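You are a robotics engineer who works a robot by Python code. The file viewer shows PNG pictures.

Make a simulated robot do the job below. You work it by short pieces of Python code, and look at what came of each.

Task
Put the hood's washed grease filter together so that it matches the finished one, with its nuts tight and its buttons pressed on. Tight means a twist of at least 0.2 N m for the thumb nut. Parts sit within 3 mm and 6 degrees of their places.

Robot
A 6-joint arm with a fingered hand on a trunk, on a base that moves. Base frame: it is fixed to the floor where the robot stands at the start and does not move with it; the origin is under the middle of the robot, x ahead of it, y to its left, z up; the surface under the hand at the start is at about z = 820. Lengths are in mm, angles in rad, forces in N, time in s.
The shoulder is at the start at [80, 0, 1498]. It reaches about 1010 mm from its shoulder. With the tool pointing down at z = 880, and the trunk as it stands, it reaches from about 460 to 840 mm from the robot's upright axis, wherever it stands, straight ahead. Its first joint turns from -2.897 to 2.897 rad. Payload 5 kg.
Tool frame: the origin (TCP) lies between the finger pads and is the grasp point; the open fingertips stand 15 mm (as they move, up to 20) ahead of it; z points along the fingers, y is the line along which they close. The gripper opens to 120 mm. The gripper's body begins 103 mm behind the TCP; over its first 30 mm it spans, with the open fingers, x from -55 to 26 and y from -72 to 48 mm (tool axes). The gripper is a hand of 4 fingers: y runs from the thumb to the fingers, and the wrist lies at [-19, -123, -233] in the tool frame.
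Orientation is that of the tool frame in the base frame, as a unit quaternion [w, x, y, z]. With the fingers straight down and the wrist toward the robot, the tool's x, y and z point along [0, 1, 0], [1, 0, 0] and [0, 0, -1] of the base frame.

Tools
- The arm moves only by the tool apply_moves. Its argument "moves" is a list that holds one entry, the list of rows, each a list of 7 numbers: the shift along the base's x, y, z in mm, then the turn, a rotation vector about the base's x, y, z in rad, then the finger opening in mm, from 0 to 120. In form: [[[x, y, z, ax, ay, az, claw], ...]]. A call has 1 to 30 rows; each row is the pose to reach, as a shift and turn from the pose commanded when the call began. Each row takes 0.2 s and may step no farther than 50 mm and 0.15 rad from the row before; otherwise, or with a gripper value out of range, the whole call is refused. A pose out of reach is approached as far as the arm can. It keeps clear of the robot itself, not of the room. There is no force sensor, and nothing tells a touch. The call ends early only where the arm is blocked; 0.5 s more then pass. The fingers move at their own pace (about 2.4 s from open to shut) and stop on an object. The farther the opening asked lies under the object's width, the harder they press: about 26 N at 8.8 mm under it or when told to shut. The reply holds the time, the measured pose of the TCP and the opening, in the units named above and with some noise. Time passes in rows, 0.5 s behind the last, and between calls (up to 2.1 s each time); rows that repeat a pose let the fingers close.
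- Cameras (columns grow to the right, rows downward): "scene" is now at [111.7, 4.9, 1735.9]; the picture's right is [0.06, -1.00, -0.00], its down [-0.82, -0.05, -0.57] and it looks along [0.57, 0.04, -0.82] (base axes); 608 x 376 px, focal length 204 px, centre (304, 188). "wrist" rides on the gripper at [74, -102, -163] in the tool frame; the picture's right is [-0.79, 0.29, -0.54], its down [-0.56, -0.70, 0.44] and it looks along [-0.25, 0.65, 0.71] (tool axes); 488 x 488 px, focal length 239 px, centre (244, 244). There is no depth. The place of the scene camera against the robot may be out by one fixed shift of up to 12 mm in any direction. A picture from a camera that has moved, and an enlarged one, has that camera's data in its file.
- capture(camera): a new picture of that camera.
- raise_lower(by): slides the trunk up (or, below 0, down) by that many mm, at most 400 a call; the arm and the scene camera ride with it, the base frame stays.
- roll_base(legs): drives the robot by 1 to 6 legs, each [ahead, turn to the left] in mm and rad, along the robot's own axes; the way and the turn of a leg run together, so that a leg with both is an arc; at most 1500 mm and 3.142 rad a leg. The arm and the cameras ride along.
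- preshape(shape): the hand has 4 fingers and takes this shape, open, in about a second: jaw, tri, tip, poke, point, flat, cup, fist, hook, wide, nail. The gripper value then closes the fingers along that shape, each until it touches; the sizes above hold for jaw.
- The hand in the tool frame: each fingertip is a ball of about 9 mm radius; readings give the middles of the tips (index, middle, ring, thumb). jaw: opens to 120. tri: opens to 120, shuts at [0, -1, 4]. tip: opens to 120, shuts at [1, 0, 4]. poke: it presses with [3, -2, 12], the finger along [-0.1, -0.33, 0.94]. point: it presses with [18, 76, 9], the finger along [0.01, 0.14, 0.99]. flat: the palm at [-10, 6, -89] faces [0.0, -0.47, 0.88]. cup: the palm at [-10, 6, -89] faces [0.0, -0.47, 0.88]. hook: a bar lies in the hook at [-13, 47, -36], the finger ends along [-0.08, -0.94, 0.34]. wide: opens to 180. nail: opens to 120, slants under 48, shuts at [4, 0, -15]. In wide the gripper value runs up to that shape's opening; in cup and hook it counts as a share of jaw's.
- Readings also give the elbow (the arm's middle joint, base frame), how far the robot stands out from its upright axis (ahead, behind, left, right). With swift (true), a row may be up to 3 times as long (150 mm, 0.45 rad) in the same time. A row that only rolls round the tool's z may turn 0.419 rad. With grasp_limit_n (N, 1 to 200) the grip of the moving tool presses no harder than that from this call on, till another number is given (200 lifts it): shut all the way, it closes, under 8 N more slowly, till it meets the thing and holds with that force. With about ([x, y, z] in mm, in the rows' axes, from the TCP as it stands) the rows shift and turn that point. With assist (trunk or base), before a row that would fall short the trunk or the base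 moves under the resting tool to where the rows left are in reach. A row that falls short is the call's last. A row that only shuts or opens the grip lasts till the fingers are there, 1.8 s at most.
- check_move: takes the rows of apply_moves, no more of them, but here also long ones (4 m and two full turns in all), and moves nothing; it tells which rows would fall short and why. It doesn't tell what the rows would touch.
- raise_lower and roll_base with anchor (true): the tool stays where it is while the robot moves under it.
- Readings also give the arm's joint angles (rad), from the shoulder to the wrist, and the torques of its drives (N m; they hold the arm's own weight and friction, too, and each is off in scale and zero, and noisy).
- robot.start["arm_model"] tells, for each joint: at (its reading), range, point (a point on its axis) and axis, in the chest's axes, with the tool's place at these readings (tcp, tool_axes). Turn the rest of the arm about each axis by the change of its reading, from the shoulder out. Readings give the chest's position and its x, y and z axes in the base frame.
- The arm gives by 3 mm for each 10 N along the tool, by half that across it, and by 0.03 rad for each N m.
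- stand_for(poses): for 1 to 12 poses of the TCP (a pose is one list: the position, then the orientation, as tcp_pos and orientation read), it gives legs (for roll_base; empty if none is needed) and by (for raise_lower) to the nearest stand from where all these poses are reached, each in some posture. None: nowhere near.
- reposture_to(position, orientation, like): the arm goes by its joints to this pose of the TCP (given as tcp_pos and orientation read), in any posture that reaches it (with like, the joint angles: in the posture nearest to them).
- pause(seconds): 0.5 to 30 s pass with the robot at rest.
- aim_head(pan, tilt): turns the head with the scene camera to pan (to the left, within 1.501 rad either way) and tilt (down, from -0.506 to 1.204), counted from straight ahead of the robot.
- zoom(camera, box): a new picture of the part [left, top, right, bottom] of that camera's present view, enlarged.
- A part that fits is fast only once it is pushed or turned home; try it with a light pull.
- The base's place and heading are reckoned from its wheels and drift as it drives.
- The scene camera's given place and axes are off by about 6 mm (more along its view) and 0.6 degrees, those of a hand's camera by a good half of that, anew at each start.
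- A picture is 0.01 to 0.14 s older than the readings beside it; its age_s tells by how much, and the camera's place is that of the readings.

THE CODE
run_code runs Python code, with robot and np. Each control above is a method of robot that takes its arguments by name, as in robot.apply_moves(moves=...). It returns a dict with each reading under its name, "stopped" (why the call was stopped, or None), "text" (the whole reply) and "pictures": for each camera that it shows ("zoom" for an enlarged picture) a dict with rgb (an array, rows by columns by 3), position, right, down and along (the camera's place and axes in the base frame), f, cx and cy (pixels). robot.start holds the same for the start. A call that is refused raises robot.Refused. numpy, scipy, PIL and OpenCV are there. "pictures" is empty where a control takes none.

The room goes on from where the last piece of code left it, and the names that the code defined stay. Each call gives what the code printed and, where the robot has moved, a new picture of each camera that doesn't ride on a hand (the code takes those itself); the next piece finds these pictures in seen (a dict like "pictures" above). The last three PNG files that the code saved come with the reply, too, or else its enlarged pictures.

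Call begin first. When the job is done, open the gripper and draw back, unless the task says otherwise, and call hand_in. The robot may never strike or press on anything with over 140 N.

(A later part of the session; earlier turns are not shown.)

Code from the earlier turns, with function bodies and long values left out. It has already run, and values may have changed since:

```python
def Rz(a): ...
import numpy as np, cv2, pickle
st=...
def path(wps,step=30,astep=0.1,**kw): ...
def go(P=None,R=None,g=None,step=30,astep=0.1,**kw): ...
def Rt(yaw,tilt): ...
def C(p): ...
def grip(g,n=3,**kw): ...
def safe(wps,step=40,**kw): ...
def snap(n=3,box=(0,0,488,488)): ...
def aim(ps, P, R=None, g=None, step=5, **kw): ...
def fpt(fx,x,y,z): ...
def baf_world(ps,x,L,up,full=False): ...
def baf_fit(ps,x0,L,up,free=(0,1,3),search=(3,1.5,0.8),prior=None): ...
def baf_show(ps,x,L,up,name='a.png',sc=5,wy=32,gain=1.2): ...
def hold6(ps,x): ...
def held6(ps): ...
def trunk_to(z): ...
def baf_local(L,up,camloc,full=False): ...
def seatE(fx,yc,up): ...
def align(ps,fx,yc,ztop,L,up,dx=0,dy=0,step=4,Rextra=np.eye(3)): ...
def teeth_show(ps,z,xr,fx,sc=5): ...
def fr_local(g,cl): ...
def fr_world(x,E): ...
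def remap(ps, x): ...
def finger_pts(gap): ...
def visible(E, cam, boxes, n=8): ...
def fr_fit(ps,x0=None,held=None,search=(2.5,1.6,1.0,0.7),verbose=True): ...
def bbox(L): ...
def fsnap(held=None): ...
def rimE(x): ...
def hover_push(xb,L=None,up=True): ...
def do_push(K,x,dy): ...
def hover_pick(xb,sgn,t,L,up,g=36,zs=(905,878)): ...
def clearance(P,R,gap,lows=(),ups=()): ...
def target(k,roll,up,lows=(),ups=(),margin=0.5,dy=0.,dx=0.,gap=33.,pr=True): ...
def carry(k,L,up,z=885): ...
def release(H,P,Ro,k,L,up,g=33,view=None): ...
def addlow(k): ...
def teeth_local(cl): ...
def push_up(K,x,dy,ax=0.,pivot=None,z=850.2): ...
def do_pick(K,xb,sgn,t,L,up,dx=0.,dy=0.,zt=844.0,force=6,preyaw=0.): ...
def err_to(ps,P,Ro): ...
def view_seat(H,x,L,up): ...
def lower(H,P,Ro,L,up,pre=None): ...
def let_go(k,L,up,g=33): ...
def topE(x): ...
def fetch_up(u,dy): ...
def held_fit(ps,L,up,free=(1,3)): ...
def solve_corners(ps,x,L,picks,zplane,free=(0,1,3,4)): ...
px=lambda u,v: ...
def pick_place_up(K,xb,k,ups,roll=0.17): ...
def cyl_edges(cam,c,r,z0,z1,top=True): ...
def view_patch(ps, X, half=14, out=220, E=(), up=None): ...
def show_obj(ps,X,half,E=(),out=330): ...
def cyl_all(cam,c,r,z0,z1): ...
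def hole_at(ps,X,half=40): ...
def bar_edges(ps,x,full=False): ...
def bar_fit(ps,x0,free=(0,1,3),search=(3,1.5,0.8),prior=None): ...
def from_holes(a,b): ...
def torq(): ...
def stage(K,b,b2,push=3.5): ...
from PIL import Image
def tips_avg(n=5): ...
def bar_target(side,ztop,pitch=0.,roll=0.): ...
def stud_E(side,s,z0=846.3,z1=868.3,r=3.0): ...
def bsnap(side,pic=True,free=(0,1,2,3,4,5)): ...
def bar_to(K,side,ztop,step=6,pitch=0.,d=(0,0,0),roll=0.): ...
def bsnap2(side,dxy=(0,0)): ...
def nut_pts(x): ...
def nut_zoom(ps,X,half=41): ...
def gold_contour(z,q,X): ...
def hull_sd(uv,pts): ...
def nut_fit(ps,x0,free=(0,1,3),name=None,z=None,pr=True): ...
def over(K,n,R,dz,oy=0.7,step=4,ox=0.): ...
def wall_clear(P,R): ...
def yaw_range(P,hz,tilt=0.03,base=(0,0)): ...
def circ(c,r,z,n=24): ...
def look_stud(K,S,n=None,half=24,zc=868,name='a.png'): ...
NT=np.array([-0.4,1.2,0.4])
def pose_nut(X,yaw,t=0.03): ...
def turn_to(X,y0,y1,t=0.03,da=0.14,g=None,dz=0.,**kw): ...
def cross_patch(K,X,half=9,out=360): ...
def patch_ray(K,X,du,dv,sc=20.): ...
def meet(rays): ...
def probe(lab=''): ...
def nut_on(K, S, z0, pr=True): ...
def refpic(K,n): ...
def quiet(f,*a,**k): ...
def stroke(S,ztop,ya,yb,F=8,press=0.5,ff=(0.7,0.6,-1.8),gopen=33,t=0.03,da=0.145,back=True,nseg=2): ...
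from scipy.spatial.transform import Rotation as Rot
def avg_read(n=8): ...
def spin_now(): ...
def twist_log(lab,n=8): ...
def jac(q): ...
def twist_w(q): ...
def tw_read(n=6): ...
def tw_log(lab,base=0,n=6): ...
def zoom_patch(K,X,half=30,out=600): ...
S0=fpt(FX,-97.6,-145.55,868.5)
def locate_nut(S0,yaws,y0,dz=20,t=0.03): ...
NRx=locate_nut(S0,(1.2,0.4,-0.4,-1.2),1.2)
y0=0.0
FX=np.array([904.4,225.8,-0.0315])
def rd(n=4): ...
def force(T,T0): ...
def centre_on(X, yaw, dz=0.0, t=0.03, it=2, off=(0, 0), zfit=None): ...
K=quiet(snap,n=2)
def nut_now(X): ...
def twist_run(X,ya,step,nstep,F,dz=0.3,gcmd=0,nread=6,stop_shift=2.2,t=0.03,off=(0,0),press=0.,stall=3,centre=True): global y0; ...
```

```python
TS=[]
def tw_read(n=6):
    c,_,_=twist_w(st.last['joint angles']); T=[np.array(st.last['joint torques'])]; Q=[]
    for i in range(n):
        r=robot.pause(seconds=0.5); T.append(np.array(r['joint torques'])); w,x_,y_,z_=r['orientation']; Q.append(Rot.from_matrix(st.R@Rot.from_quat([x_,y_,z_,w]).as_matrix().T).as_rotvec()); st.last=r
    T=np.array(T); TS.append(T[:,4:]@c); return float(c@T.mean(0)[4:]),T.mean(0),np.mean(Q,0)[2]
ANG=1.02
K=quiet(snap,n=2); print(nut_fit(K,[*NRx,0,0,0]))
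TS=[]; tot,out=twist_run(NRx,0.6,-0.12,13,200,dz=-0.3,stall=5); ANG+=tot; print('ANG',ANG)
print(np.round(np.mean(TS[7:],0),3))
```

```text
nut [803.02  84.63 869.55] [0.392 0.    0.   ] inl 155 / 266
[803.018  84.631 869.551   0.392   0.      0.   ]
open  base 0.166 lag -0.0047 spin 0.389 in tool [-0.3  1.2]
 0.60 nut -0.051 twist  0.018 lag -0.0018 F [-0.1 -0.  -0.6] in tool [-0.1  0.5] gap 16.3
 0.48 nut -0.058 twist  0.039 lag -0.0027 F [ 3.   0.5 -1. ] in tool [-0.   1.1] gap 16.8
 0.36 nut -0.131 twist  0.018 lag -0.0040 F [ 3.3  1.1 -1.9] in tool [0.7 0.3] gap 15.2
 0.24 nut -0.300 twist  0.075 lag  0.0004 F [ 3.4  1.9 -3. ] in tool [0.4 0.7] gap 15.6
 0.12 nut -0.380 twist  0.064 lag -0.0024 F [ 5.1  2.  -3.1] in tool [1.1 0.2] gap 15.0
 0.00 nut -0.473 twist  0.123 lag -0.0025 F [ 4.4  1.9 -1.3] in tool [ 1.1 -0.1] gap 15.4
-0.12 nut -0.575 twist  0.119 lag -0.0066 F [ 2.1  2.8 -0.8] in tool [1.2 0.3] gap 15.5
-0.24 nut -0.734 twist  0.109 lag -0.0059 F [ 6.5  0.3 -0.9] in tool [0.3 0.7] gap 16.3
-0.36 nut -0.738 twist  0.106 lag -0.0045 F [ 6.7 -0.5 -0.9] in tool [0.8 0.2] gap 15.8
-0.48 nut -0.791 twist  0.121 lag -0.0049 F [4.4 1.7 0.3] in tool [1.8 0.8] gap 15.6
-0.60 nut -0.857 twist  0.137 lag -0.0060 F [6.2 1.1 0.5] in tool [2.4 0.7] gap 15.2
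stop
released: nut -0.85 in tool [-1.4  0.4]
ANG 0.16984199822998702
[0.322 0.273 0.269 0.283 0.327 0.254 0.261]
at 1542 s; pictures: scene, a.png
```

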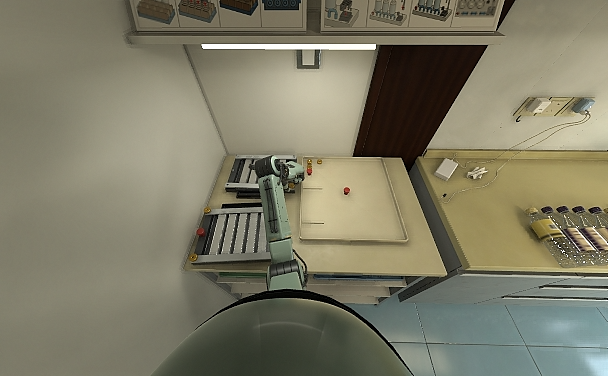

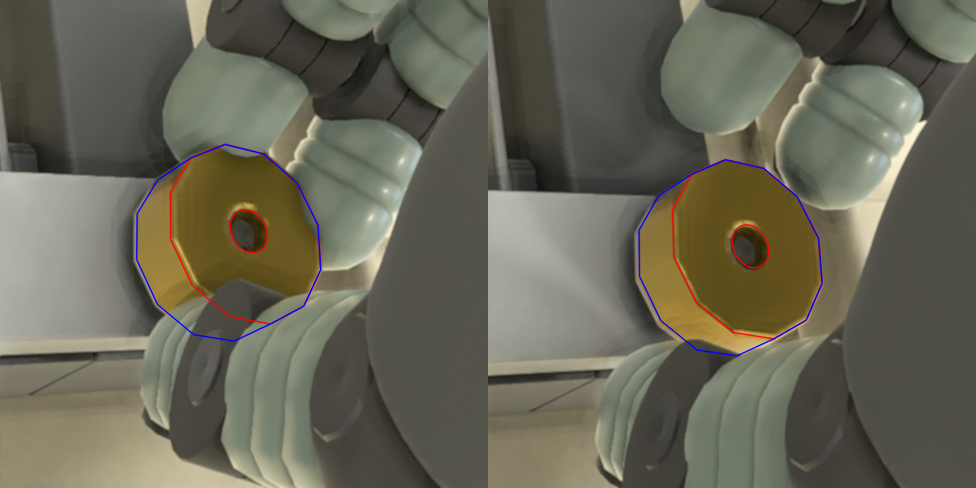

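```python
def spin_open(X):
    K=quiet(snap,n=2); n=nut_fit(K,[*X,0,0,0],pr=False); return n[3],n[:3]
def try_stroke(X,ya,ang,F,dz=0.3,gcmd=0,press=0.,da=0.06,t=0.03,off=(0,0),gopen=33,lab='',nt=None):
    global y0,ANG
    Xc=st.P+st.R@NT
    if abs(y0-ya)>1e-6: turn_to(Xc,y0,ya,t=t); y0=ya
    s0,Xm=spin_open(X); X[:2]=0.5*X[:2]+0.5*Xm[:2]
    centre_on(X,ya,dz=dz,it=3,t=t,off=off); s0,_=spin_open(X); Xc=st.P+st.R@NT; Rc=st.R.copy(); B,T0,_=tw_read(3)
    quiet(grip,gcmd,grasp_limit_n=F)
    if press: go(st.P-[0,0,press],step=2,quiet=True)
    m=max(1,int(np.ceil(abs(ang)/da))); wp=[]
    for j in range(1,m+1):
        R_=Rz(ang*j/m)@Rc; wp.append((Xc-[0,0,press]-R_@NT,R_,None))
    path(wp,astep=0.149,quiet=True); y0+=ang
    v,T,_=tw_read(3); s,ntl,K=nut_now(X); im=nut_fit.im; ft=np.array(st.last['fingertips']); g=st.last['finger_gap']; zt=K[0]['tool'][0][2]-X[2]
    if press: go(st.P+[0,0,press],step=3,quiet=True)
    quiet(grip,gopen); s1,Xm=spin_open(X); d=(s1-s0+np.pi/6*0.8)%(np.pi/6)-np.pi/6*0.8 if ang<0 else (s1-s0+np.pi/6*0.2)%(np.pi/6)-np.pi/6*0.2; ANG+=d
    print(lab,'d %.3f ANG %.3f twist %.3f'%(d,ANG,v-B),'F',np.round(force(T,T0),1),'in tool',np.round(ntl[:2],1),'gap',g,'tcp z',round(zt,1),'nut at',np.round(Xm[:2],1),'tips',np.round(ft[[0,1,3]]).astype(int).tolist())
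    return im[60:430,60:430]
s,Xm=spin_open(NRx); print(s,Xm); NRx[:2]=Xm[:2]
ims=[]
ims.append(try_stroke(NRx,0.2,-0.5,18,dz=0.8,lab='18N'))
ims.append(try_stroke(NRx,0.2,-0.5,18,dz=0.8,lab='18N again'))
ims.append(try_stroke(NRx,0.2,-0.5,200,dz=0.3,gcmd=13,lab='spring 13'))
ims.append(try_stroke(NRx,0.2,-0.55,200,dz=0.3,gcmd=13,da=0.14,lab='spring 13 fast'))
Image.fromarray(np.hstack(ims)).save('a.png')
```

```text
0.08413455977070117 [802.562  83.186 869.551]
18N d -0.020 ANG 0.150 twist 0.089 F [-0.5 -4.8  1.7] in tool [-1.1  0.4] gap 19.3 tcp z 1.2 nut at [800.9  84.2] tips [[12, 16, 5], [-12, 19, 4], [0, -20, 3]]
18N again d 0.024 ANG 0.174 twist 0.241 F [ 1.  -7.3  0.2] in tool [-2.9  1.9] gap 15.8 tcp z 1.0 nut at [802.6  83.5] tips [[12, 16, 4], [-12, 20, 4], [-1, -18, 2]]
spring 13 d -0.017 ANG 0.157 twist 0.145 F [-2.7 -4.7  1.5] in tool [-1.3  1.6] gap 19.0 tcp z 0.6 nut at [802.4  84.9] tips [[11, 17, 4], [-12, 18, 5], [0, -17, 3]]
spring 13 fast d -0.009 ANG 0.148 twist 0.090 F [ 2.2 -4.3  2.3] in tool [-1.  -0.6] gap 19.7 tcp z 1.7 nut at [801.8  84.4] tips [[11, 16, 4], [-11, 17, 4], [-1, -18, 3]]
at 1603 s; pictures: scene, a.png
```

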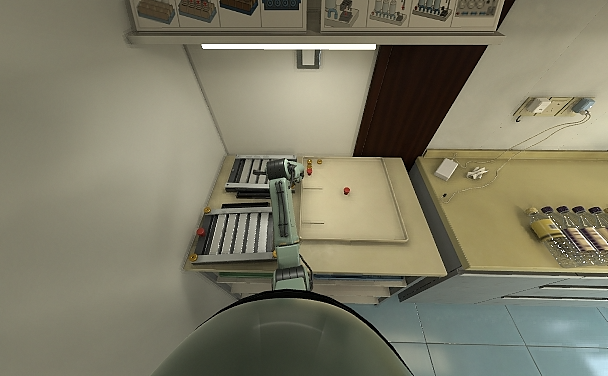

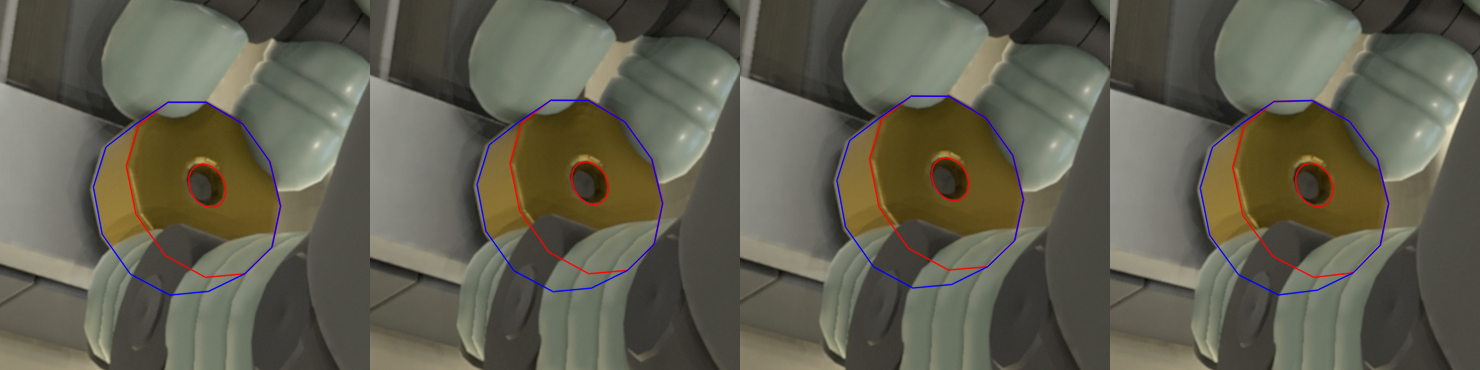

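```python
def reshape(shape,g=36,up=35):
    go(st.P+[0,0,up],step=12,quiet=True); r=robot.preshape(shape=shape); st.g=120; st.last=r; quiet(grip,g); print(shape,st.last['fingertips']); go(st.P-[0,0,up-9],step=12,quiet=True)
NT_tri=np.array([-0.4,1.2,0.4]); NT_tip=np.array([0.6,0.0,0.4])
reshape('tip',36); NT=NT_tip.copy(); ims=[]
ims.append(try_stroke(NRx,0.15,-0.38,14,dz=0.0,gopen=36,lab='tip 14N'))
ims.append(try_stroke(NRx,0.15,-0.38,200,dz=-0.5,gopen=36,lab='tip full'))
Image.fromarray(np.hstack(ims)).save('a.png')
```

```text
tip [[-0.5, 26.3, 4.3], [-10.8, -4.1, -55.8], [-33.1, -7.7, -64.6], [0.5, -27.4, 2.8]]
tip 14N d 0.021 ANG 0.169 twist -0.012 F [ 0.3 -0.4  0.8] in tool [ 1.3 -0.1] gap 23.3 tcp z 0.4 nut at [802.7  84. ] tips [[2, 19, 4], [-11, -2, -68], [0, -20, 3]]
tip full d -0.017 ANG 0.152 twist 0.202 F [-1.3 -7.7  2. ] in tool [-2.2  1.7] gap 22.0 tcp z 0.4 nut at [803.4  84.6] tips [[4, 19, 4], [-11, -3, -69], [0, -18, 3]]
at 1636 s; pictures: scene, a.png
```

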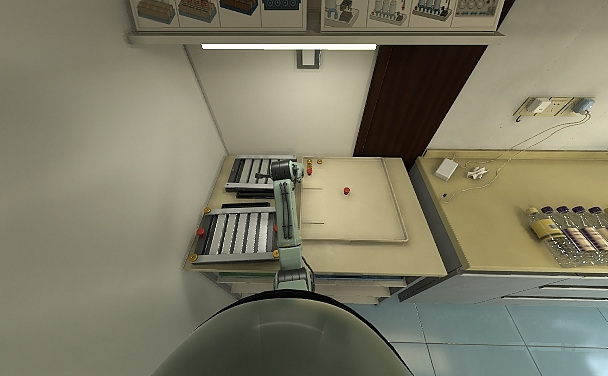

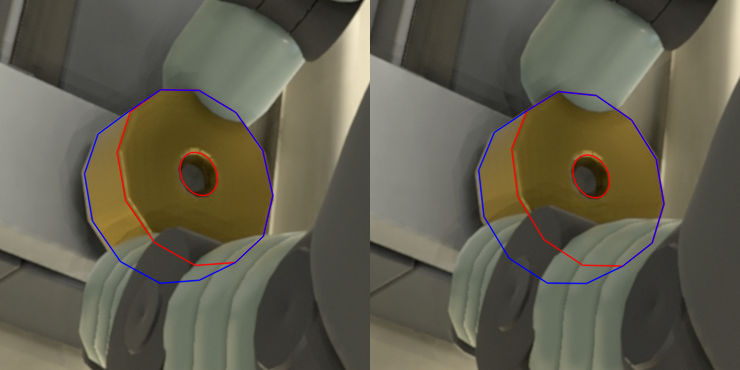

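```python
Xc=st.P+st.R@NT; turn_to(Xc,y0,0.4,dz=18); y0=0.4
centre_on(NRx,0.4,dz=19,it=2,off=(0,-0.8)); 
quiet(grip,0,grasp_limit_n=200); P0,T0,ft,g=rd(5); print(np.round(P0-NRx,1),np.round(ft,1).tolist(),g); B=twist_w(st.last['joint angles'])[0]@T0[4:]
C0=st.P.copy()
for k in range(1,9):
    go(C0-[0,0,3*k],step=1.5,quiet=True); P,T,ft,g=rd(3); Fz=force(T,T0)
    print('cmd',-3*k,'tcp-nut',np.round(P-NRx,1),'F',np.round(Fz,1),'tips',np.round(ft[[0,3]],1).tolist())
    if Fz[2]<-18 or P[2]-NRx[2]<6: break
K=quiet(snap,n=2); Image.fromarray(zoom_patch(K,NRx,30,600)).save('a.png')
```

```text
[ 1.2 -1.5 18.6] [[3.3, 3.8, 5.3], [-11.1, -3.5, -68.5], [-33.4, -4.7, -78.0], [-1.4, -7.8, 3.3]] 0.1
cmd -3 tcp-nut [ 1.4  0.3 15.8] F [ 0.2 -0.1  0.1] tips [[3.1, 3.6, 5.3], [-1.3, -7.7, 3.4]]
cmd -6 tcp-nut [-1.  -0.5 13.6] F [-0.2 -0.3 -2.1] tips [[3.1, 3.6, 5.3], [-1.3, -7.7, 3.4]]
cmd -9 tcp-nut [-1.  -0.4 13.5] F [ 0.9 -0.3 -6.8] tips [[3.1, 3.6, 5.3], [-1.3, -7.7, 3.4]]
cmd -12 tcp-nut [-1.1 -0.7 13.5] F [ 1.  -1.6 -9.6] tips [[3.1, 3.6, 5.3], [-1.3, -7.7, 3.4]]
cmd -15 tcp-nut [-1.2 -0.4 13.4] F [  2.4  -0.4 -14.7] tips [[3.1, 3.6, 5.3], [-1.3, -7.7, 3.4]]
cmd -18 tcp-nut [-1.  -0.4 13.4] F [  4.6  -0.1 -19.4] tips [[3.1, 3.6, 5.3], [-1.3, -7.7, 3.4]]
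at 1658 s; pictures: scene, a.png
```

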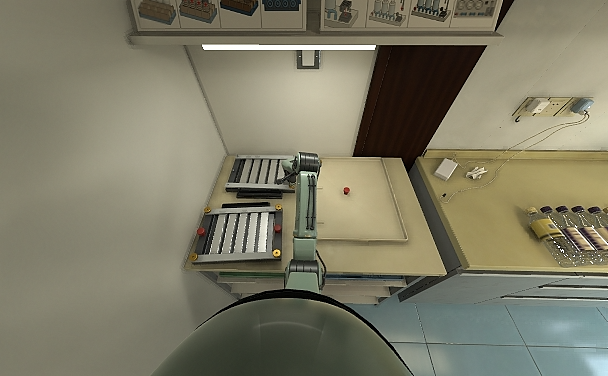

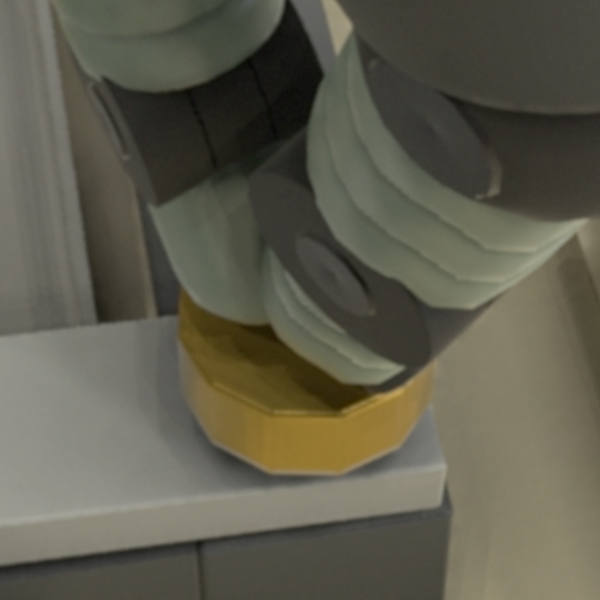

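```python
go(C0,step=3,quiet=True); quiet(grip,36)
def flat_yaw(spin,near):
    return spin+np.pi/12+np.round((near-spin-np.pi/12)/(np.pi/6))*np.pi/6
def tip_run(X,near,nstep,step=-0.07,F=200,dz=-0.3,ox=1.4,nread=3,stop=2.6,stall=6,t=0.03,gopen=36,lead=0.0):
    global y0,ANG
    s0,Xm=spin_open(X); X[:2]=0.5*X[:2]+0.5*Xm[:2]; ya=flat_yaw(s0,near)+lead*np.sign(step)
    Xc=st.P+st.R@NT
    if abs(ya-y0)>1e-6: turn_to(Xc,y0,ya,t=t)
    y0=ya
    if (Xc-X)[2]>10: centre_on(X,ya,dz=8,it=1,t=t,off=(ox,0))
    centre_on(X,ya,dz=dz,it=4,t=t,off=(ox,0)); s0,_=spin_open(X); NTo=NT+[ox,0,0]; Xc=st.P+st.R@NTo; Rc=st.R.copy(); B,T0,_=tw_read(5)
    _,nt,K=nut_now(X); print('start yaw',round(ya,3),'spin',round(s0,3),'in tool',np.round(nt[:2],1),'base',round(B,3),'z',round(K[0]['tool'][0][2]-X[2],1))
    quiet(grip,0,grasp_limit_n=F); sp=None; tot=0; slow=0
    for k in range(nstep+1):
        if k:
            wp=[]
            for j in (1,2):
                R_=Rz(y0-ya+step*j/2)@Rc; wp.append((Xc-R_@NTo,R_,None))
            path(wp,quiet=True); y0+=step
        v,T,lag=tw_read(nread); s,nt,K=nut_now(X); ft=np.array(st.last['fingertips']); sp=s if sp is None else sp
        d=(s-sp+np.pi/12)%(np.pi/6)-np.pi/12; tot+=d; sp=s; dl=nt[0]-(ft[0,0]+ft[3,0])/2; Fh=st.R.T@force(T,T0)
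        print('%5.2f nut %6.3f twist %6.3f'%(y0-ya,tot,v-B),'F(tool)',np.round(Fh,1),'in tool',np.round(nt[:2],1),'off line %.1f'%dl,'tips',np.round(ft[[0,3],:2],1).ravel().tolist())
        slow=slow+1 if (k and abs(d)<0.3*abs(step)) else 0
        if abs(dl)>stop or slow>=stall: print('stop'); break
    im=nut_fit.im; quiet(grip,gopen); s1,Xm=spin_open(X); d=tot+(s1-s0-tot+np.pi/12)%(np.pi/6)-np.pi/12; ANG+=d
    print('released: d %.3f ANG %.3f'%(d,ANG),'nut at',np.round(Xm[:2],1)); Image.fromarray(np.hstack([im,nut_fit.im])).save('a.png'); return d
tip_run(NRx,0.3,11)
```

```text
start yaw 0.307 spin 0.033 in tool [1.3 0.2] base 0.128 z -0.5
 0.00 nut  0.000 twist  0.061 F(tool) [-4.7 -3.2 -1.2] in tool [ 0.2 -0.2] off line -1.0 tips [1.1, 18.2, 1.3, -20.6]
-0.07 nut -0.014 twist  0.076 F(tool) [-4.4 -3.7 -0.7] in tool [-0.1  0. ] off line -1.2 tips [2.2, 17.7, 0.0, -21.2]
-0.14 nut -0.041 twist  0.101 F(tool) [-4.2 -2.  -0.6] in tool [-0.2  0. ] off line -1.3 tips [2.2, 17.7, -0.1, -20.7]
-0.21 nut -0.081 twist  0.162 F(tool) [-4.1 -2.9 -1.1] in tool [0.8 0. ] off line -1.3 tips [3.2, 17.8, 0.9, -20.4]
-0.28 nut -0.135 twist  0.201 F(tool) [-2.7 -2.2  0.4] in tool [ 1.1 -0. ] off line -0.9 tips [3.2, 17.8, 0.9, -20.4]
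-0.35 nut -0.186 twist  0.227 F(tool) [-3.1 -3.5  0.7] in tool [1.  0.2] off line -0.9 tips [3.2, 17.8, 0.5, -20.4]
-0.42 nut -0.306 twist  0.235 F(tool) [-1.1 -2.5  1.1] in tool [1.3 0.1] off line -1.4 tips [3.2, 17.8, 2.2, -20.9]
-0.49 nut -0.342 twist  0.239 F(tool) [-3.8 -1.2  1.2] in tool [1.3 0. ] off line -1.4 tips [3.2, 17.8, 2.2, -20.9]
-0.56 nut -0.366 twist  0.255 F(tool) [-4.4 -0.8  0.5] in tool [ 1.6 -0.2] off line -1.1 tips [3.2, 17.8, 2.2, -20.9]
-0.63 nut -0.432 twist  0.226 F(tool) [-4.6 -1.1  1. ] in tool [ 1.5 -0.1] off line -1.2 tips [3.2, 17.8, 2.2, -20.9]
-0.70 nut -0.447 twist  0.182 F(tool) [-11.8   0.1   0.2] in tool [-1.9  0.1] off line -6.2 tips [2.5, 16.8, 6.0, -18.7]
stop
released: d -0.392 ANG -0.240 nut at [803.   84.2]
at 1703 s; pictures: scene, a.png
```

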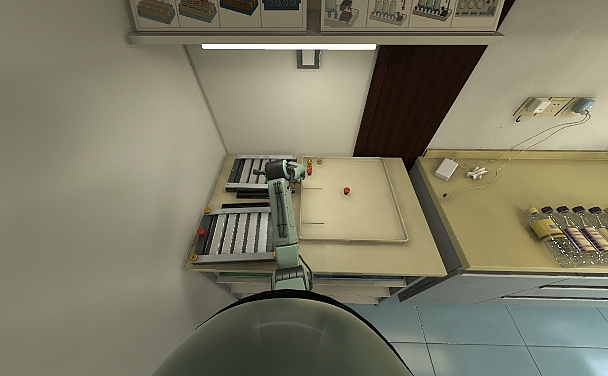

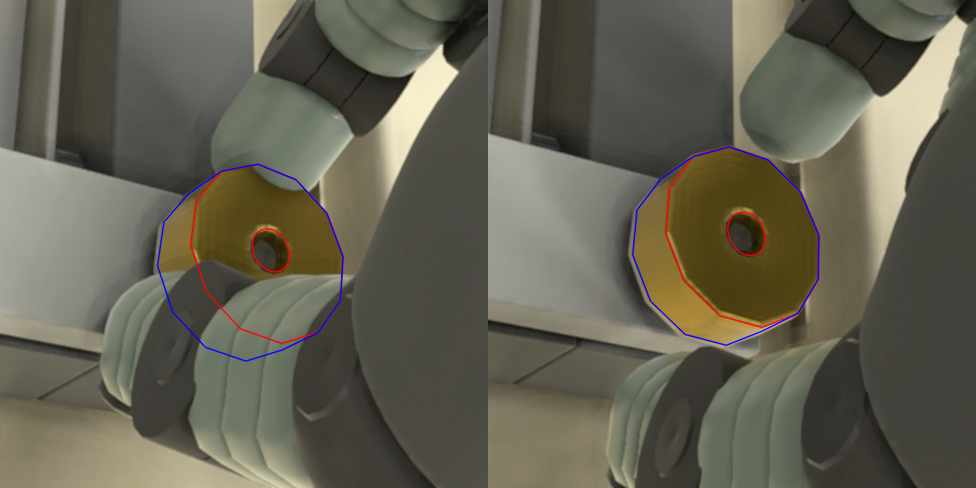

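```python
def force(T,T0):
    J,_=jac(st.last['joint angles']); w=np.array([1/0.8,1/1.2,0,1/0.6,1/0.12,1/0.12,1/0.04]); A=J[[0,1,2,5]].T*w[:,None]
    return np.linalg.lstsq(A,(T-T0)*w,rcond=None)[0][:3]
tip_run(NRx,0.3,10,ox=2.6)
```

```text
start yaw 0.413 spin 0.146 in tool [2.6 0. ] base 0.087 z -0.1
 0.00 nut  0.000 twist -0.042 F(tool) [ 1.  -2.2 -1.4] in tool [ 2.7 -0.2] off line 1.9 tips [1.6, 17.3, 0.0, -19.7]
-0.07 nut -0.048 twist  0.059 F(tool) [-2.6 -0.3 -1.1] in tool [ 3.1 -0.8] off line 2.4 tips [1.6, 17.3, -0.2, -19.7]
-0.14 nut -0.061 twist  0.090 F(tool) [ 0.4  0.9 -1.5] in tool [ 3.5 -1.3] off line 1.5 tips [3.9, 16.4, 0.1, -21.3]
-0.21 nut -0.076 twist  0.172 F(tool) [ 8.2  1.7 -1.9] in tool [ 7.6 -0.5] off line 5.7 tips [2.2, 16.8, 1.6, -19.7]
stop
released: d 0.006 ANG -0.235 nut at [802.3  83.7]
at 1728 s; pictures: scene, a.png
```

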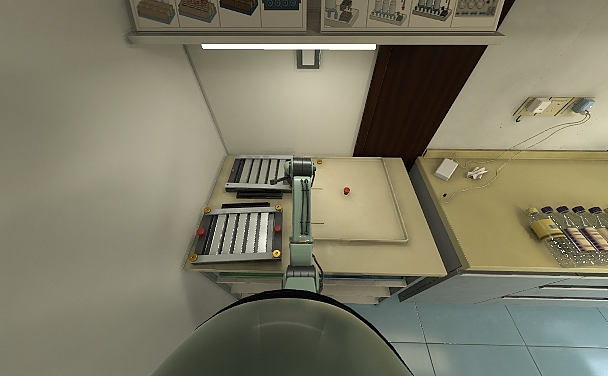

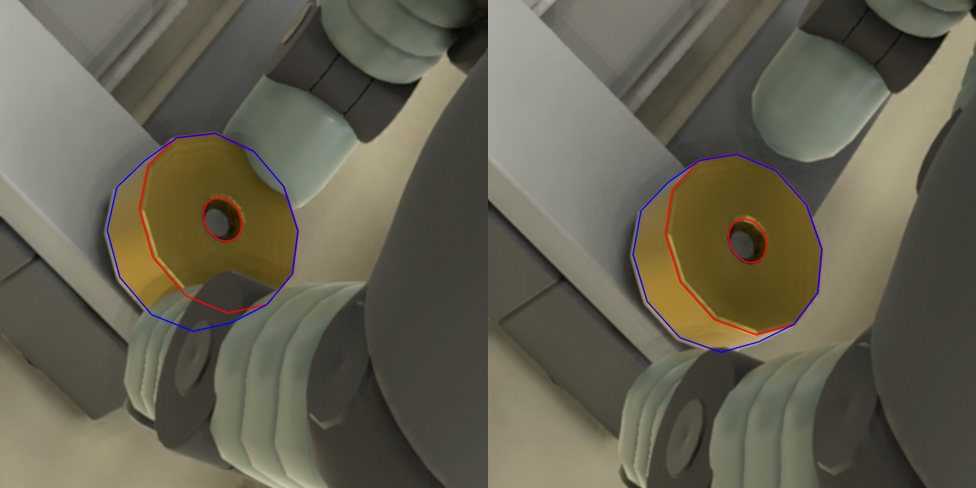

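```python
tip_run(NRx,-0.4,14,step=0.07,ox=-0.2,stop=3.0)
```

```text
start yaw -0.635 spin 0.159 in tool [ 0.6 -0.3] base 0.06 z 0.6
 0.00 nut  0.000 twist -0.107 F(tool) [-9.9 -3.   0. ] in tool [-6.8 -7.5] off line -13.6 tips [1.8, 11.3, 11.9, 3.1]
stop
released: d 0.007 ANG -0.228 nut at [797.7  82.1]
at 1747 s; pictures: scene, a.png
```

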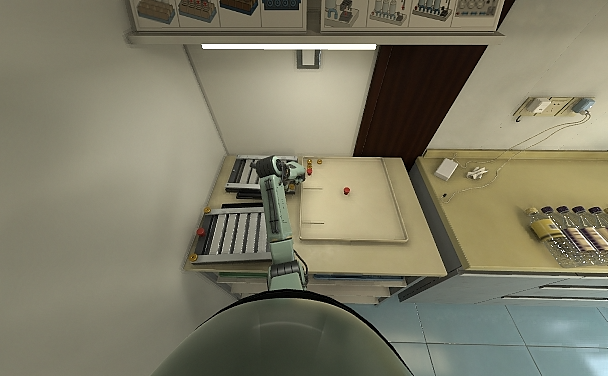

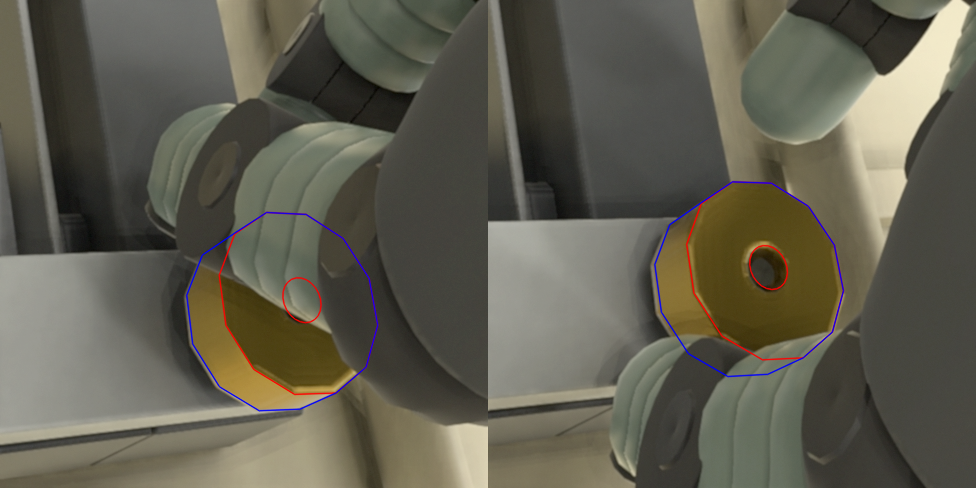

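```python
go(st.P+[0,0,20],step=5,quiet=True)
NRx=locate_nut(np.array([797.7,82.1,869.5]),(y0,0.1,0.8),y0); y0=0.8
def tip_run(X,near,nstep,step=-0.07,Fs=(9,17,200),dz=-0.8,ox=1.2,nread=3,stop=2.6,stall=6,t=0.03,gopen=36,lead=0.0,tau=0.):
    global y0,ANG
    s0,Xm=spin_open(X); X[:2]=0.5*X[:2]+0.5*Xm[:2]; ya=flat_yaw(s0,near)+lead*np.sign(step)
    Xc=st.P+st.R@NT
    if abs(ya-y0)>1e-6: turn_to(Xc,y0,ya,t=t)
    y0=ya
    if (Xc-X)[2]>10: centre_on(X,ya,dz=8,it=1,t=t,off=(ox,0))
    centre_on(X,ya,dz=dz,it=4,t=t,off=(ox,0)); s0,_=spin_open(X); NTo=NT+[ox,0,0]; Xc=st.P+st.R@NTo; Rc=st.R.copy(); B,T0,_=tw_read(5)
    _,nt,K=nut_now(X); print('start yaw',round(ya,3),'spin',round(s0,3),'in tool',np.round(nt[:2],1),'base',round(B,3),'z',round(K[0]['tool'][0][2]-X[2],1))
    sp=None; tot=0; slow=0
    for k in range(-len(Fs)+1,nstep+1):
        if k<=0: quiet(grip,0,grasp_limit_n=Fs[k+len(Fs)-1])
        else:
            wp=[]
            for j in (1,2):
                R_=Rz(y0-ya+step*j/2)@Rc; wp.append((Xc-R_@NTo,R_,None))
            path(wp,quiet=True); y0+=step
        v,T,lag=tw_read(nread); s,nt,K=nut_now(X); ft=np.array(st.last['fingertips']); sp=s if sp is None else sp
        d=(s-sp+np.pi/12)%(np.pi/6)-np.pi/12; tot+=d; sp=s; dl=nt[0]-(ft[0,0]+ft[3,0])/2; Fh=st.R.T@force(T,T0)
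        print('%5.2f nut %6.3f twist %6.3f'%(y0-ya,tot,v-B),'F(tool)',np.round(Fh,1),'in tool',np.round(nt[:2],1),'off line %.1f'%dl,'tips',np.round(ft[[0,3]],1).ravel().tolist())
        slow=slow+1 if (k>0 and abs(d)<0.3*abs(step)) else 0
        if abs(dl)>stop or slow>=stall: print('stop'); break
    im=nut_fit.im; quiet(grip,gopen); s1,Xm=spin_open(X); d=tot+(s1-s0-tot+np.pi/12)%(np.pi/6)-np.pi/12; ANG+=d
    print('released: d %.3f ANG %.3f'%(d,ANG),'nut at',np.round(Xm[:2],1)); Image.fromarray(np.hstack([im,nut_fit.im])).save('a.png'); return d
tip_run(NRx,-0.1,12,step=0.07,ox=0.7,stop=2.8)
```

```text
nut top [796.78  83.17 868.63] [1.25, 0.73, 0.53] spin [np.float64(0.168), np.float64(0.153), np.float64(0.123)]
start yaw -0.185 spin 0.176 in tool [0.6 1. ] base 0.027 z -1.0
 0.00 nut  0.000 twist  0.027 F(tool) [ 0.5 -0.7 -0.7] in tool [1.1 0.7] off line -0.2 tips [2.1, 18.8, 5.4, 0.5, -21.1, 2.9]
 0.00 nut -0.001 twist  0.100 F(tool) [ 0.1 -0.4 -1.2] in tool [0.8 1. ] off line 0.3 tips [0.7, 18.1, 3.6, 0.3, -21.3, 2.8]
 0.00 nut  0.007 twist  0.061 F(tool) [-0.3 -0.1 -1. ] in tool [0.8 1. ] off line -0.0 tips [1.3, 17.9, 5.0, 0.3, -21.3, 2.8]
 0.07 nut  0.113 twist -0.009 F(tool) [1.6 0.7 0.3] in tool [1.1 1. ] off line 0.1 tips [1.3, 17.9, 5.0, 0.8, -19.8, 3.0]
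 0.14 nut  0.033 twist -0.066 F(tool) [3.2 1.2 0.6] in tool [1.2 1.2] off line -0.1 tips [1.3, 17.9, 5.0, 1.3, -20.3, 2.6]
 0.21 nut -0.183 twist -0.184 F(tool) [ 1.5  0.5 -0. ] in tool [1.4 1.2] off line -0.2 tips [1.3, 17.9, 5.0, 1.9, -20.1, 2.9]
 0.28 nut -0.366 twist -0.247 F(tool) [ 1.   0.1 -0.1] in tool [0.9 1.4] off line -0.5 tips [2.0, 17.9, 4.9, 0.8, -19.6, 2.5]
 0.35 nut -0.476 twist -0.172 F(tool) [ 0.6 -0.1 -0.3] in tool [1.  1.3] off line -0.4 tips [2.0, 17.9, 4.9, 0.8, -19.6, 2.5]
 0.42 nut -0.257 twist -0.182 F(tool) [ 0.2 -0.3 -0.3] in tool [0.8 1.5] off line -0.1 tips [2.0, 17.9, 4.9, -0.2, -20.1, 3.1]
 0.49 nut -0.164 twist -0.138 F(tool) [ 0.6 -1.5 -1.2] in tool [0.9 1.4] off line 0.0 tips [2.0, 17.9, 4.9, -0.2, -20.1, 3.1]
 0.56 nut -0.384 twist -0.151 F(tool) [ 0.  -0.6 -0.9] in tool [1.3 1.1] off line 0.4 tips [2.0, 17.9, 4.9, -0.2, -20.1, 3.1]
 0.63 nut -0.617 twist -0.056 F(tool) [ 2.8 -1.1 -0.9] in tool [1.3 1.2] off line -0.3 tips [2.0, 17.9, 4.9, 1.2, -19.1, 2.9]
 0.70 nut -0.531 twist -0.128 F(tool) [ 2.4  0.7 -2. ] in tool [1.3 1.1] off line -0.3 tips [2.0, 17.9, 4.9, 1.2, -20.4, 3.3]
 0.77 nut -0.420 twist -0.102 F(tool) [ 0.8 -0.8 -1.8] in tool [1.6 1.3] off line -0.3 tips [2.7, 18.2, 5.5, 1.1, -19.3, 2.3]
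 0.84 nut -0.238 twist -0.124 F(tool) [ 4.4 -2.4 -2.4] in tool [2.7 1. ] off line 0.4 tips [3.2, 18.3, 4.7, 1.3, -20.7, 3.2]
released: d -0.115 ANG -0.343 nut at [796.1  84.3]
at 1809 s; pictures: scene, a.png
```

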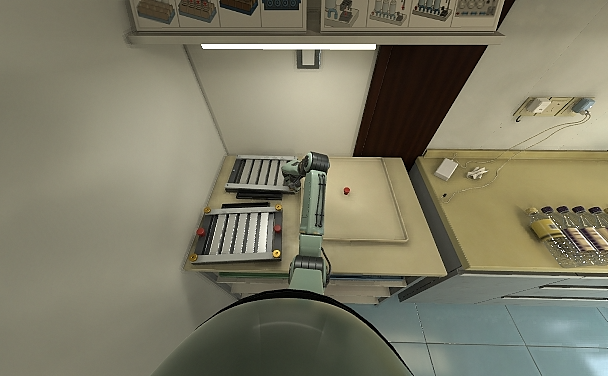

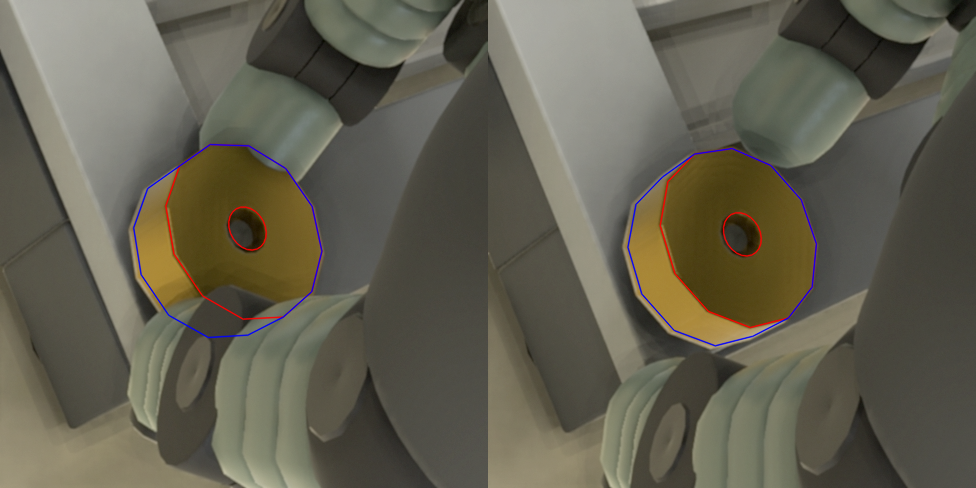

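```python
def nut_fit4(K,X,pr=False):
    n=nut_fit(K,[*X,0,0,0],pr=False); z=nut_fit.z; m=nut_fit(K,n,free=(0,1,2,3),z=z,pr=pr); n[3]=m[3]; return n,m
def spin_open(X):
    K=quiet(snap,n=2); n,m=nut_fit4(K,X); spin_open.m=m; return n[3],n[:3]
def nut_now(X):
    K=quiet(snap,n=1); Pe,Re=K[0]['tool']; n,m=nut_fit4(K,[*(Pe+Re@NT)[:2],X[2]]); return n[3],Re.T@(n[:3]-Pe),K
reshape('tri',33); NT=NT_tri.copy()
go(st.P+[0,0,10],quiet=True)
NRx=locate_nut(np.array([796.5,83.5,869.5]),(y0,-0.2,-1.3),y0); y0=-1.3
print(spin_open(NRx),spin_open.m)
def left_end(K,name=None):
    S=NRx+Rz(FX[2])@[0,291.1,0]; return zoom_patch(K,(S[0],S[1],860),24,400)
K=quiet(snap,n=2); Image.fromarray(K[0]['rgb']).resize((976,976)).save('w.png')
```

```text
tri [[10.7, 25.1, 5.1], [-11.3, 25.3, 5.2], [-33.6, -8.0, -66.1], [0.7, -26.2, 3.1]]
nut top [795.26  83.77 869.79] [0.63, 0.72, 0.31] spin [np.float64(0.52), np.float64(0.055), np.float64(0.059)]
(np.float64(0.04443435711992505), array([794.957,  83.668, 869.79 ])) [794.985  83.801 870.      0.044   0.      0.   ]
at 1822 s; pictures: scene, a.png, w.png
```

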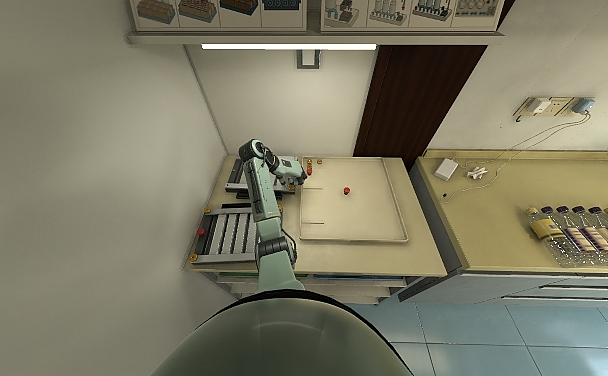

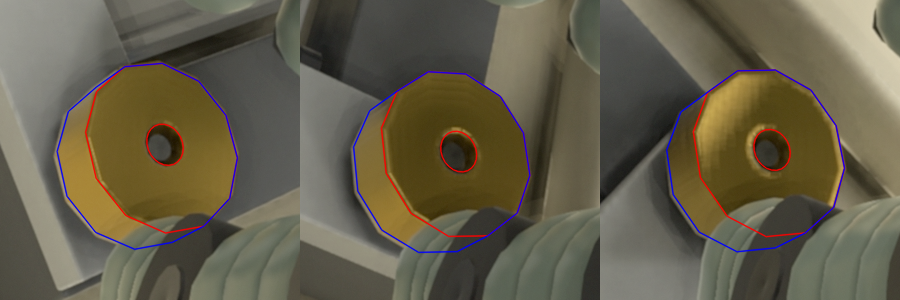

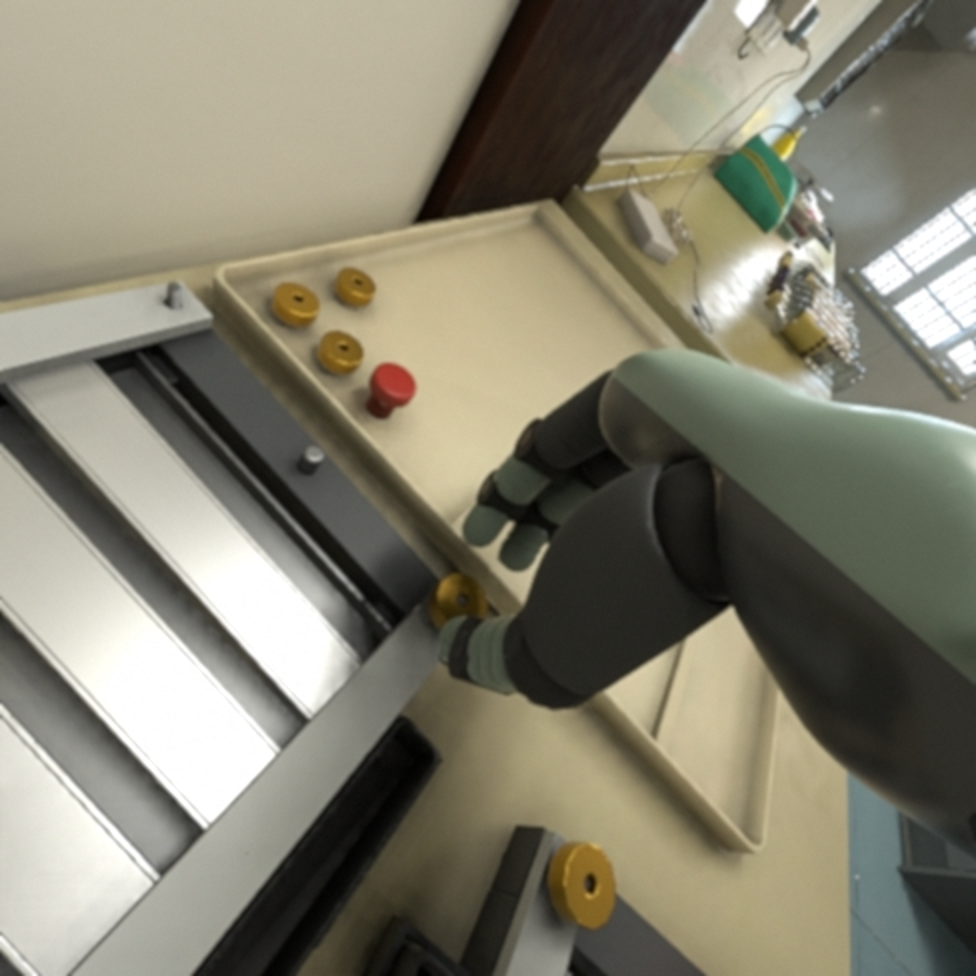

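```python
FX=np.array([0,0,-0.055]); FX[:2]=NRx[:2]+(Rz(FX[2])@[97.6,145.55,0])[:2]
def run_stroke(X,ya,yb,F=8,dz=0.6,nseg=4,t=0.03,gopen=33,centre=True,da=0.145,pr=True):
    """one long free stroke; returns the nut's turn, tracked by its corners"""
    global y0
    Xc=st.P+st.R@NT
    if abs(ya-y0)>1e-6: turn_to(Xc,y0,ya,t=t)
    y0=ya
    if centre:
        if (Xc-X)[2]>10: centre_on(X,ya,dz=8,it=1,t=t)
        centre_on(X,ya,dz=dz,it=2,t=t)
    s0,_=spin_open(X); Xc=st.P+st.R@NT; Rc=st.R.copy(); quiet(grip,0,grasp_limit_n=F); sp,_,_=nut_now(X); tot=0; log=[]; step=(yb-ya)/nseg
    for k in range(nseg):
        m=int(np.ceil(abs(step)/da)); wp=[]
        for j in range(1,m+1):
            R_=Rz(y0-ya+step*j/m)@Rc; wp.append((Xc+[0,0,(y0-ya+step*j/m)/6.283]-R_@NT,R_,None))
        path(wp,step=50,astep=0.149,quiet=True); y0+=step
        s,nt,K=nut_now(X); lagk=(sp+step-s)*np.sign(step); lagk=(lagk+0.12)%(np.pi/6)-0.12; tot+=step-lagk*np.sign(step); sp=s; log.append((round(lagk,2),np.round(nt[:2],1).tolist()))
        if abs(nt[0]-NT[0])>3.2: log.append('drift'); break
    quiet(grip,gopen); X[2]+=tot/6.283
    if pr: print('turned %.2f'%tot,log)
    return tot
ANG=0.17; ims=[]
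for i,F in enumerate((16,8,8)):
    ANG+=run_stroke(NRx,-1.3,1.45,F=F,nseg=7 if i==0 else 4); K=quiet(snap,n=2); ims.append(left_end(K)); print('ANG',round(ANG,2))
Image.fromarray(np.hstack(ims)).save('a.png')
```

```text
turned 2.10 [(np.float64(0.24), [0.2, 0.6]), (np.float64(0.4), [-0.8, 1.0]), (np.float64(-0.04), [-1.1, 0.7]), (np.float64(-0.06), [-1.1, 1.2]), (np.float64(0.05), [-0.6, 0.8]), (np.float64(0.02), [-0.4, 0.6]), (np.float64(0.04), [-0.8, 1.1])]
ANG 2.27
turned 2.64 [(np.float64(0.08), [-0.9, 0.6]), (np.float64(0.03), [-1.1, 0.5]), (np.float64(0.02), [-0.5, 0.8]), (np.float64(-0.01), [-1.0, 0.3])]
ANG 4.91
turned 2.69 [(np.float64(0.06), [-0.3, 0.6]), (np.float64(-0.03), [-0.9, 1.1]), (np.float64(0.04), [-0.5, 0.3]), (np.float64(-0.01), [-1.0, 0.4])]
ANG 7.6
at 1881 s; pictures: scene, a.png
```

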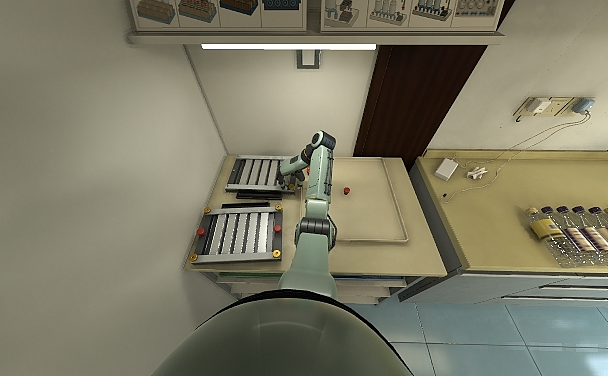

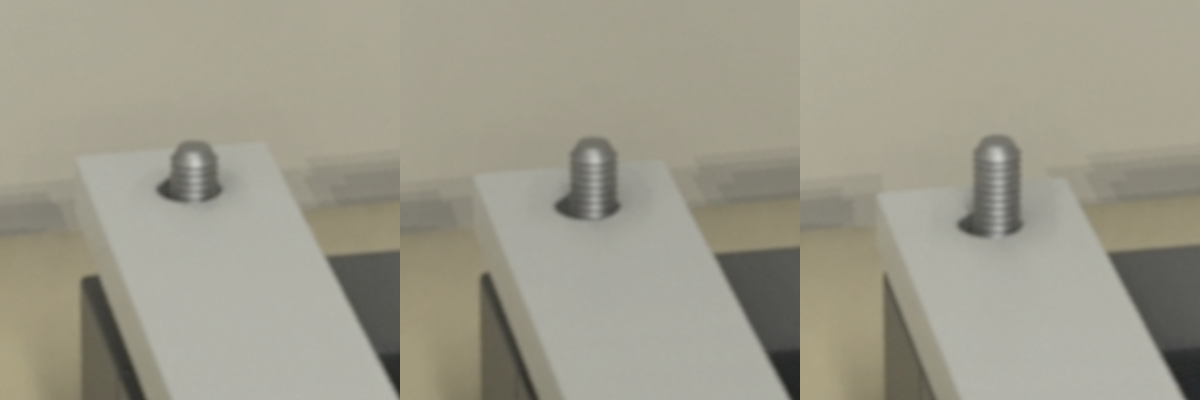

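```python
ims=[ims[-1]]
for i in range(3):
    ANG+=run_stroke(NRx,0.45,1.45,F=8,nseg=2); K=quiet(snap,n=2); ims.append(left_end(K)); print('ANG',round(ANG,2))
Image.fromarray(np.hstack([cv2.resize(i[100:300,100:300],(400,400),interpolation=cv2.INTER_CUBIC) for i in ims])).save('a.png')
```

```text
turned 0.99 [(np.float64(0.04), [-0.2, 0.5]), (np.float64(-0.03), [-0.7, 0.6])]
ANG 8.6
turned 0.96 [(np.float64(0.03), [-0.9, -0.1]), (np.float64(0.0), [-1.3, 0.2])]
ANG 9.56
turned 0.97 [(np.float64(0.02), [-0.6, 1.0]), (np.float64(0.01), [-1.4, 0.9])]
ANG 10.53
at 1917 s; pictures: scene, a.png
```

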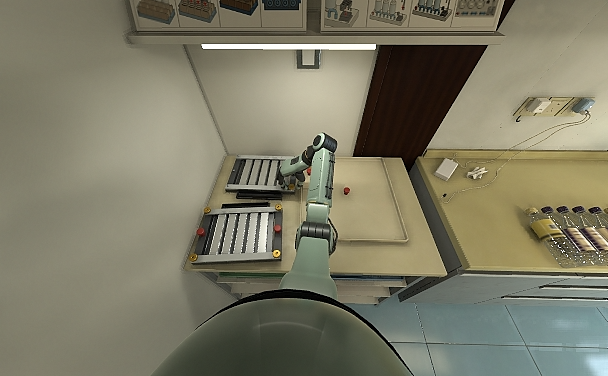

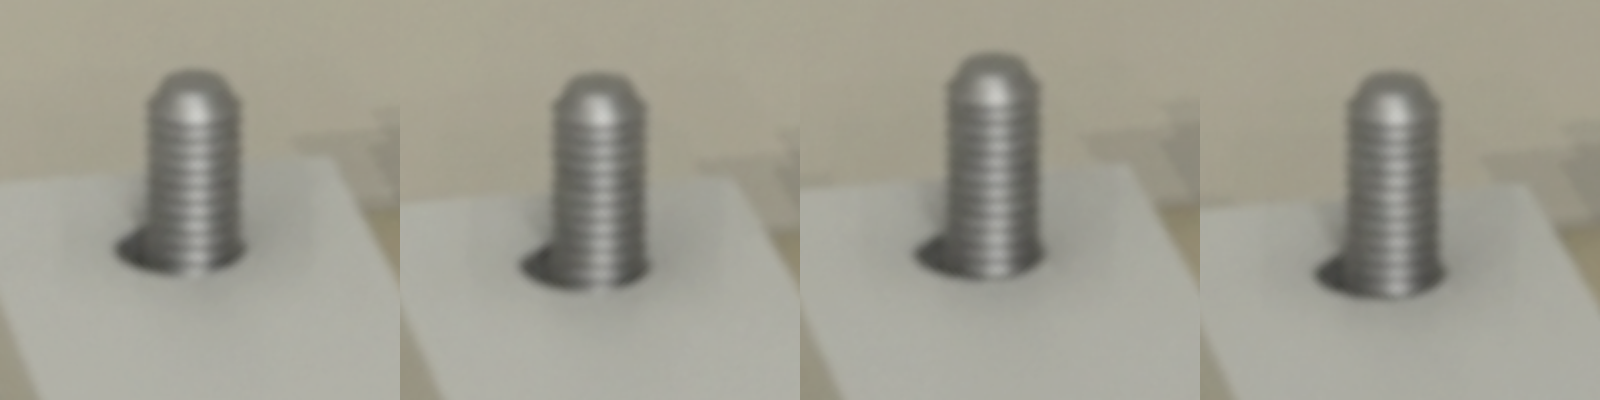

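```python
ANG+=run_stroke(NRx,1.45,0.3,F=8,nseg=2); print(ANG,NRx)
go(st.P+[0,0,50],step=10,quiet=True)
safe([(np.array([850,20,930.]),Rt(0,0.03),None),(np.array([890,-50,925.]),Rt(-0.3,0.1),None)],step=30)
trunk_to(1260)
r=robot.preshape(shape='poke'); st.last=r; print(r['fingertips'],r['finger_gap'])
go(np.array([960,-55,900.]),step=20,quiet=True)
K=snap(); print(st.last['fingertips'],st.g)
NUT={}
for k,X in dict(n1=(982.8,-1.5),n2=(981.2,-53.3),n3=(943,-0.5)).items():
    try: NUT[k]=nut_fit(K,[*X,841.6,0,0,0])[:3]
    except Exception as e: print(k,e)
Image.fromarray(K[0]['rgb']).resize((976,976)).save('w.png')
```

```text
turned -0.99 [(np.float64(0.14), [0.2, 0.4]), (np.float64(0.02), [0.1, 0.5])]
9.53955338983054 [795.264  83.766 871.282]
chest [101.2, 40.7, 1263.7] None
[[3.3, 7.6, 6.7], [-10.9, -4.0, -54.4], [-33.5, -8.4, -59.8], [15.5, -1.0, -43.5]] 0.0
tool [960.4 -54.3 899.1] cmd-tool [-0.4 -0.7  0.9] rot [ 0.    -0.002  0.002] gap 0.0
[[4.3, 0.6, 4.2], [-12.4, -5.1, -54.9], [-33.2, -8.2, -65.0], [7.5, -4.0, -49.6]] 33
nut [984.01  -2.71 841.6 ] [0.03 0.   0.  ] inl 156 / 244
nut [982.3 -54.6 841.6] [0.412 0.    0.   ] inl 143 / 217
nut [944.13  -1.46 841.6 ] [0.477 0.    0.   ] inl 196 / 280
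at 1936 s; pictures: scene, w.png
```

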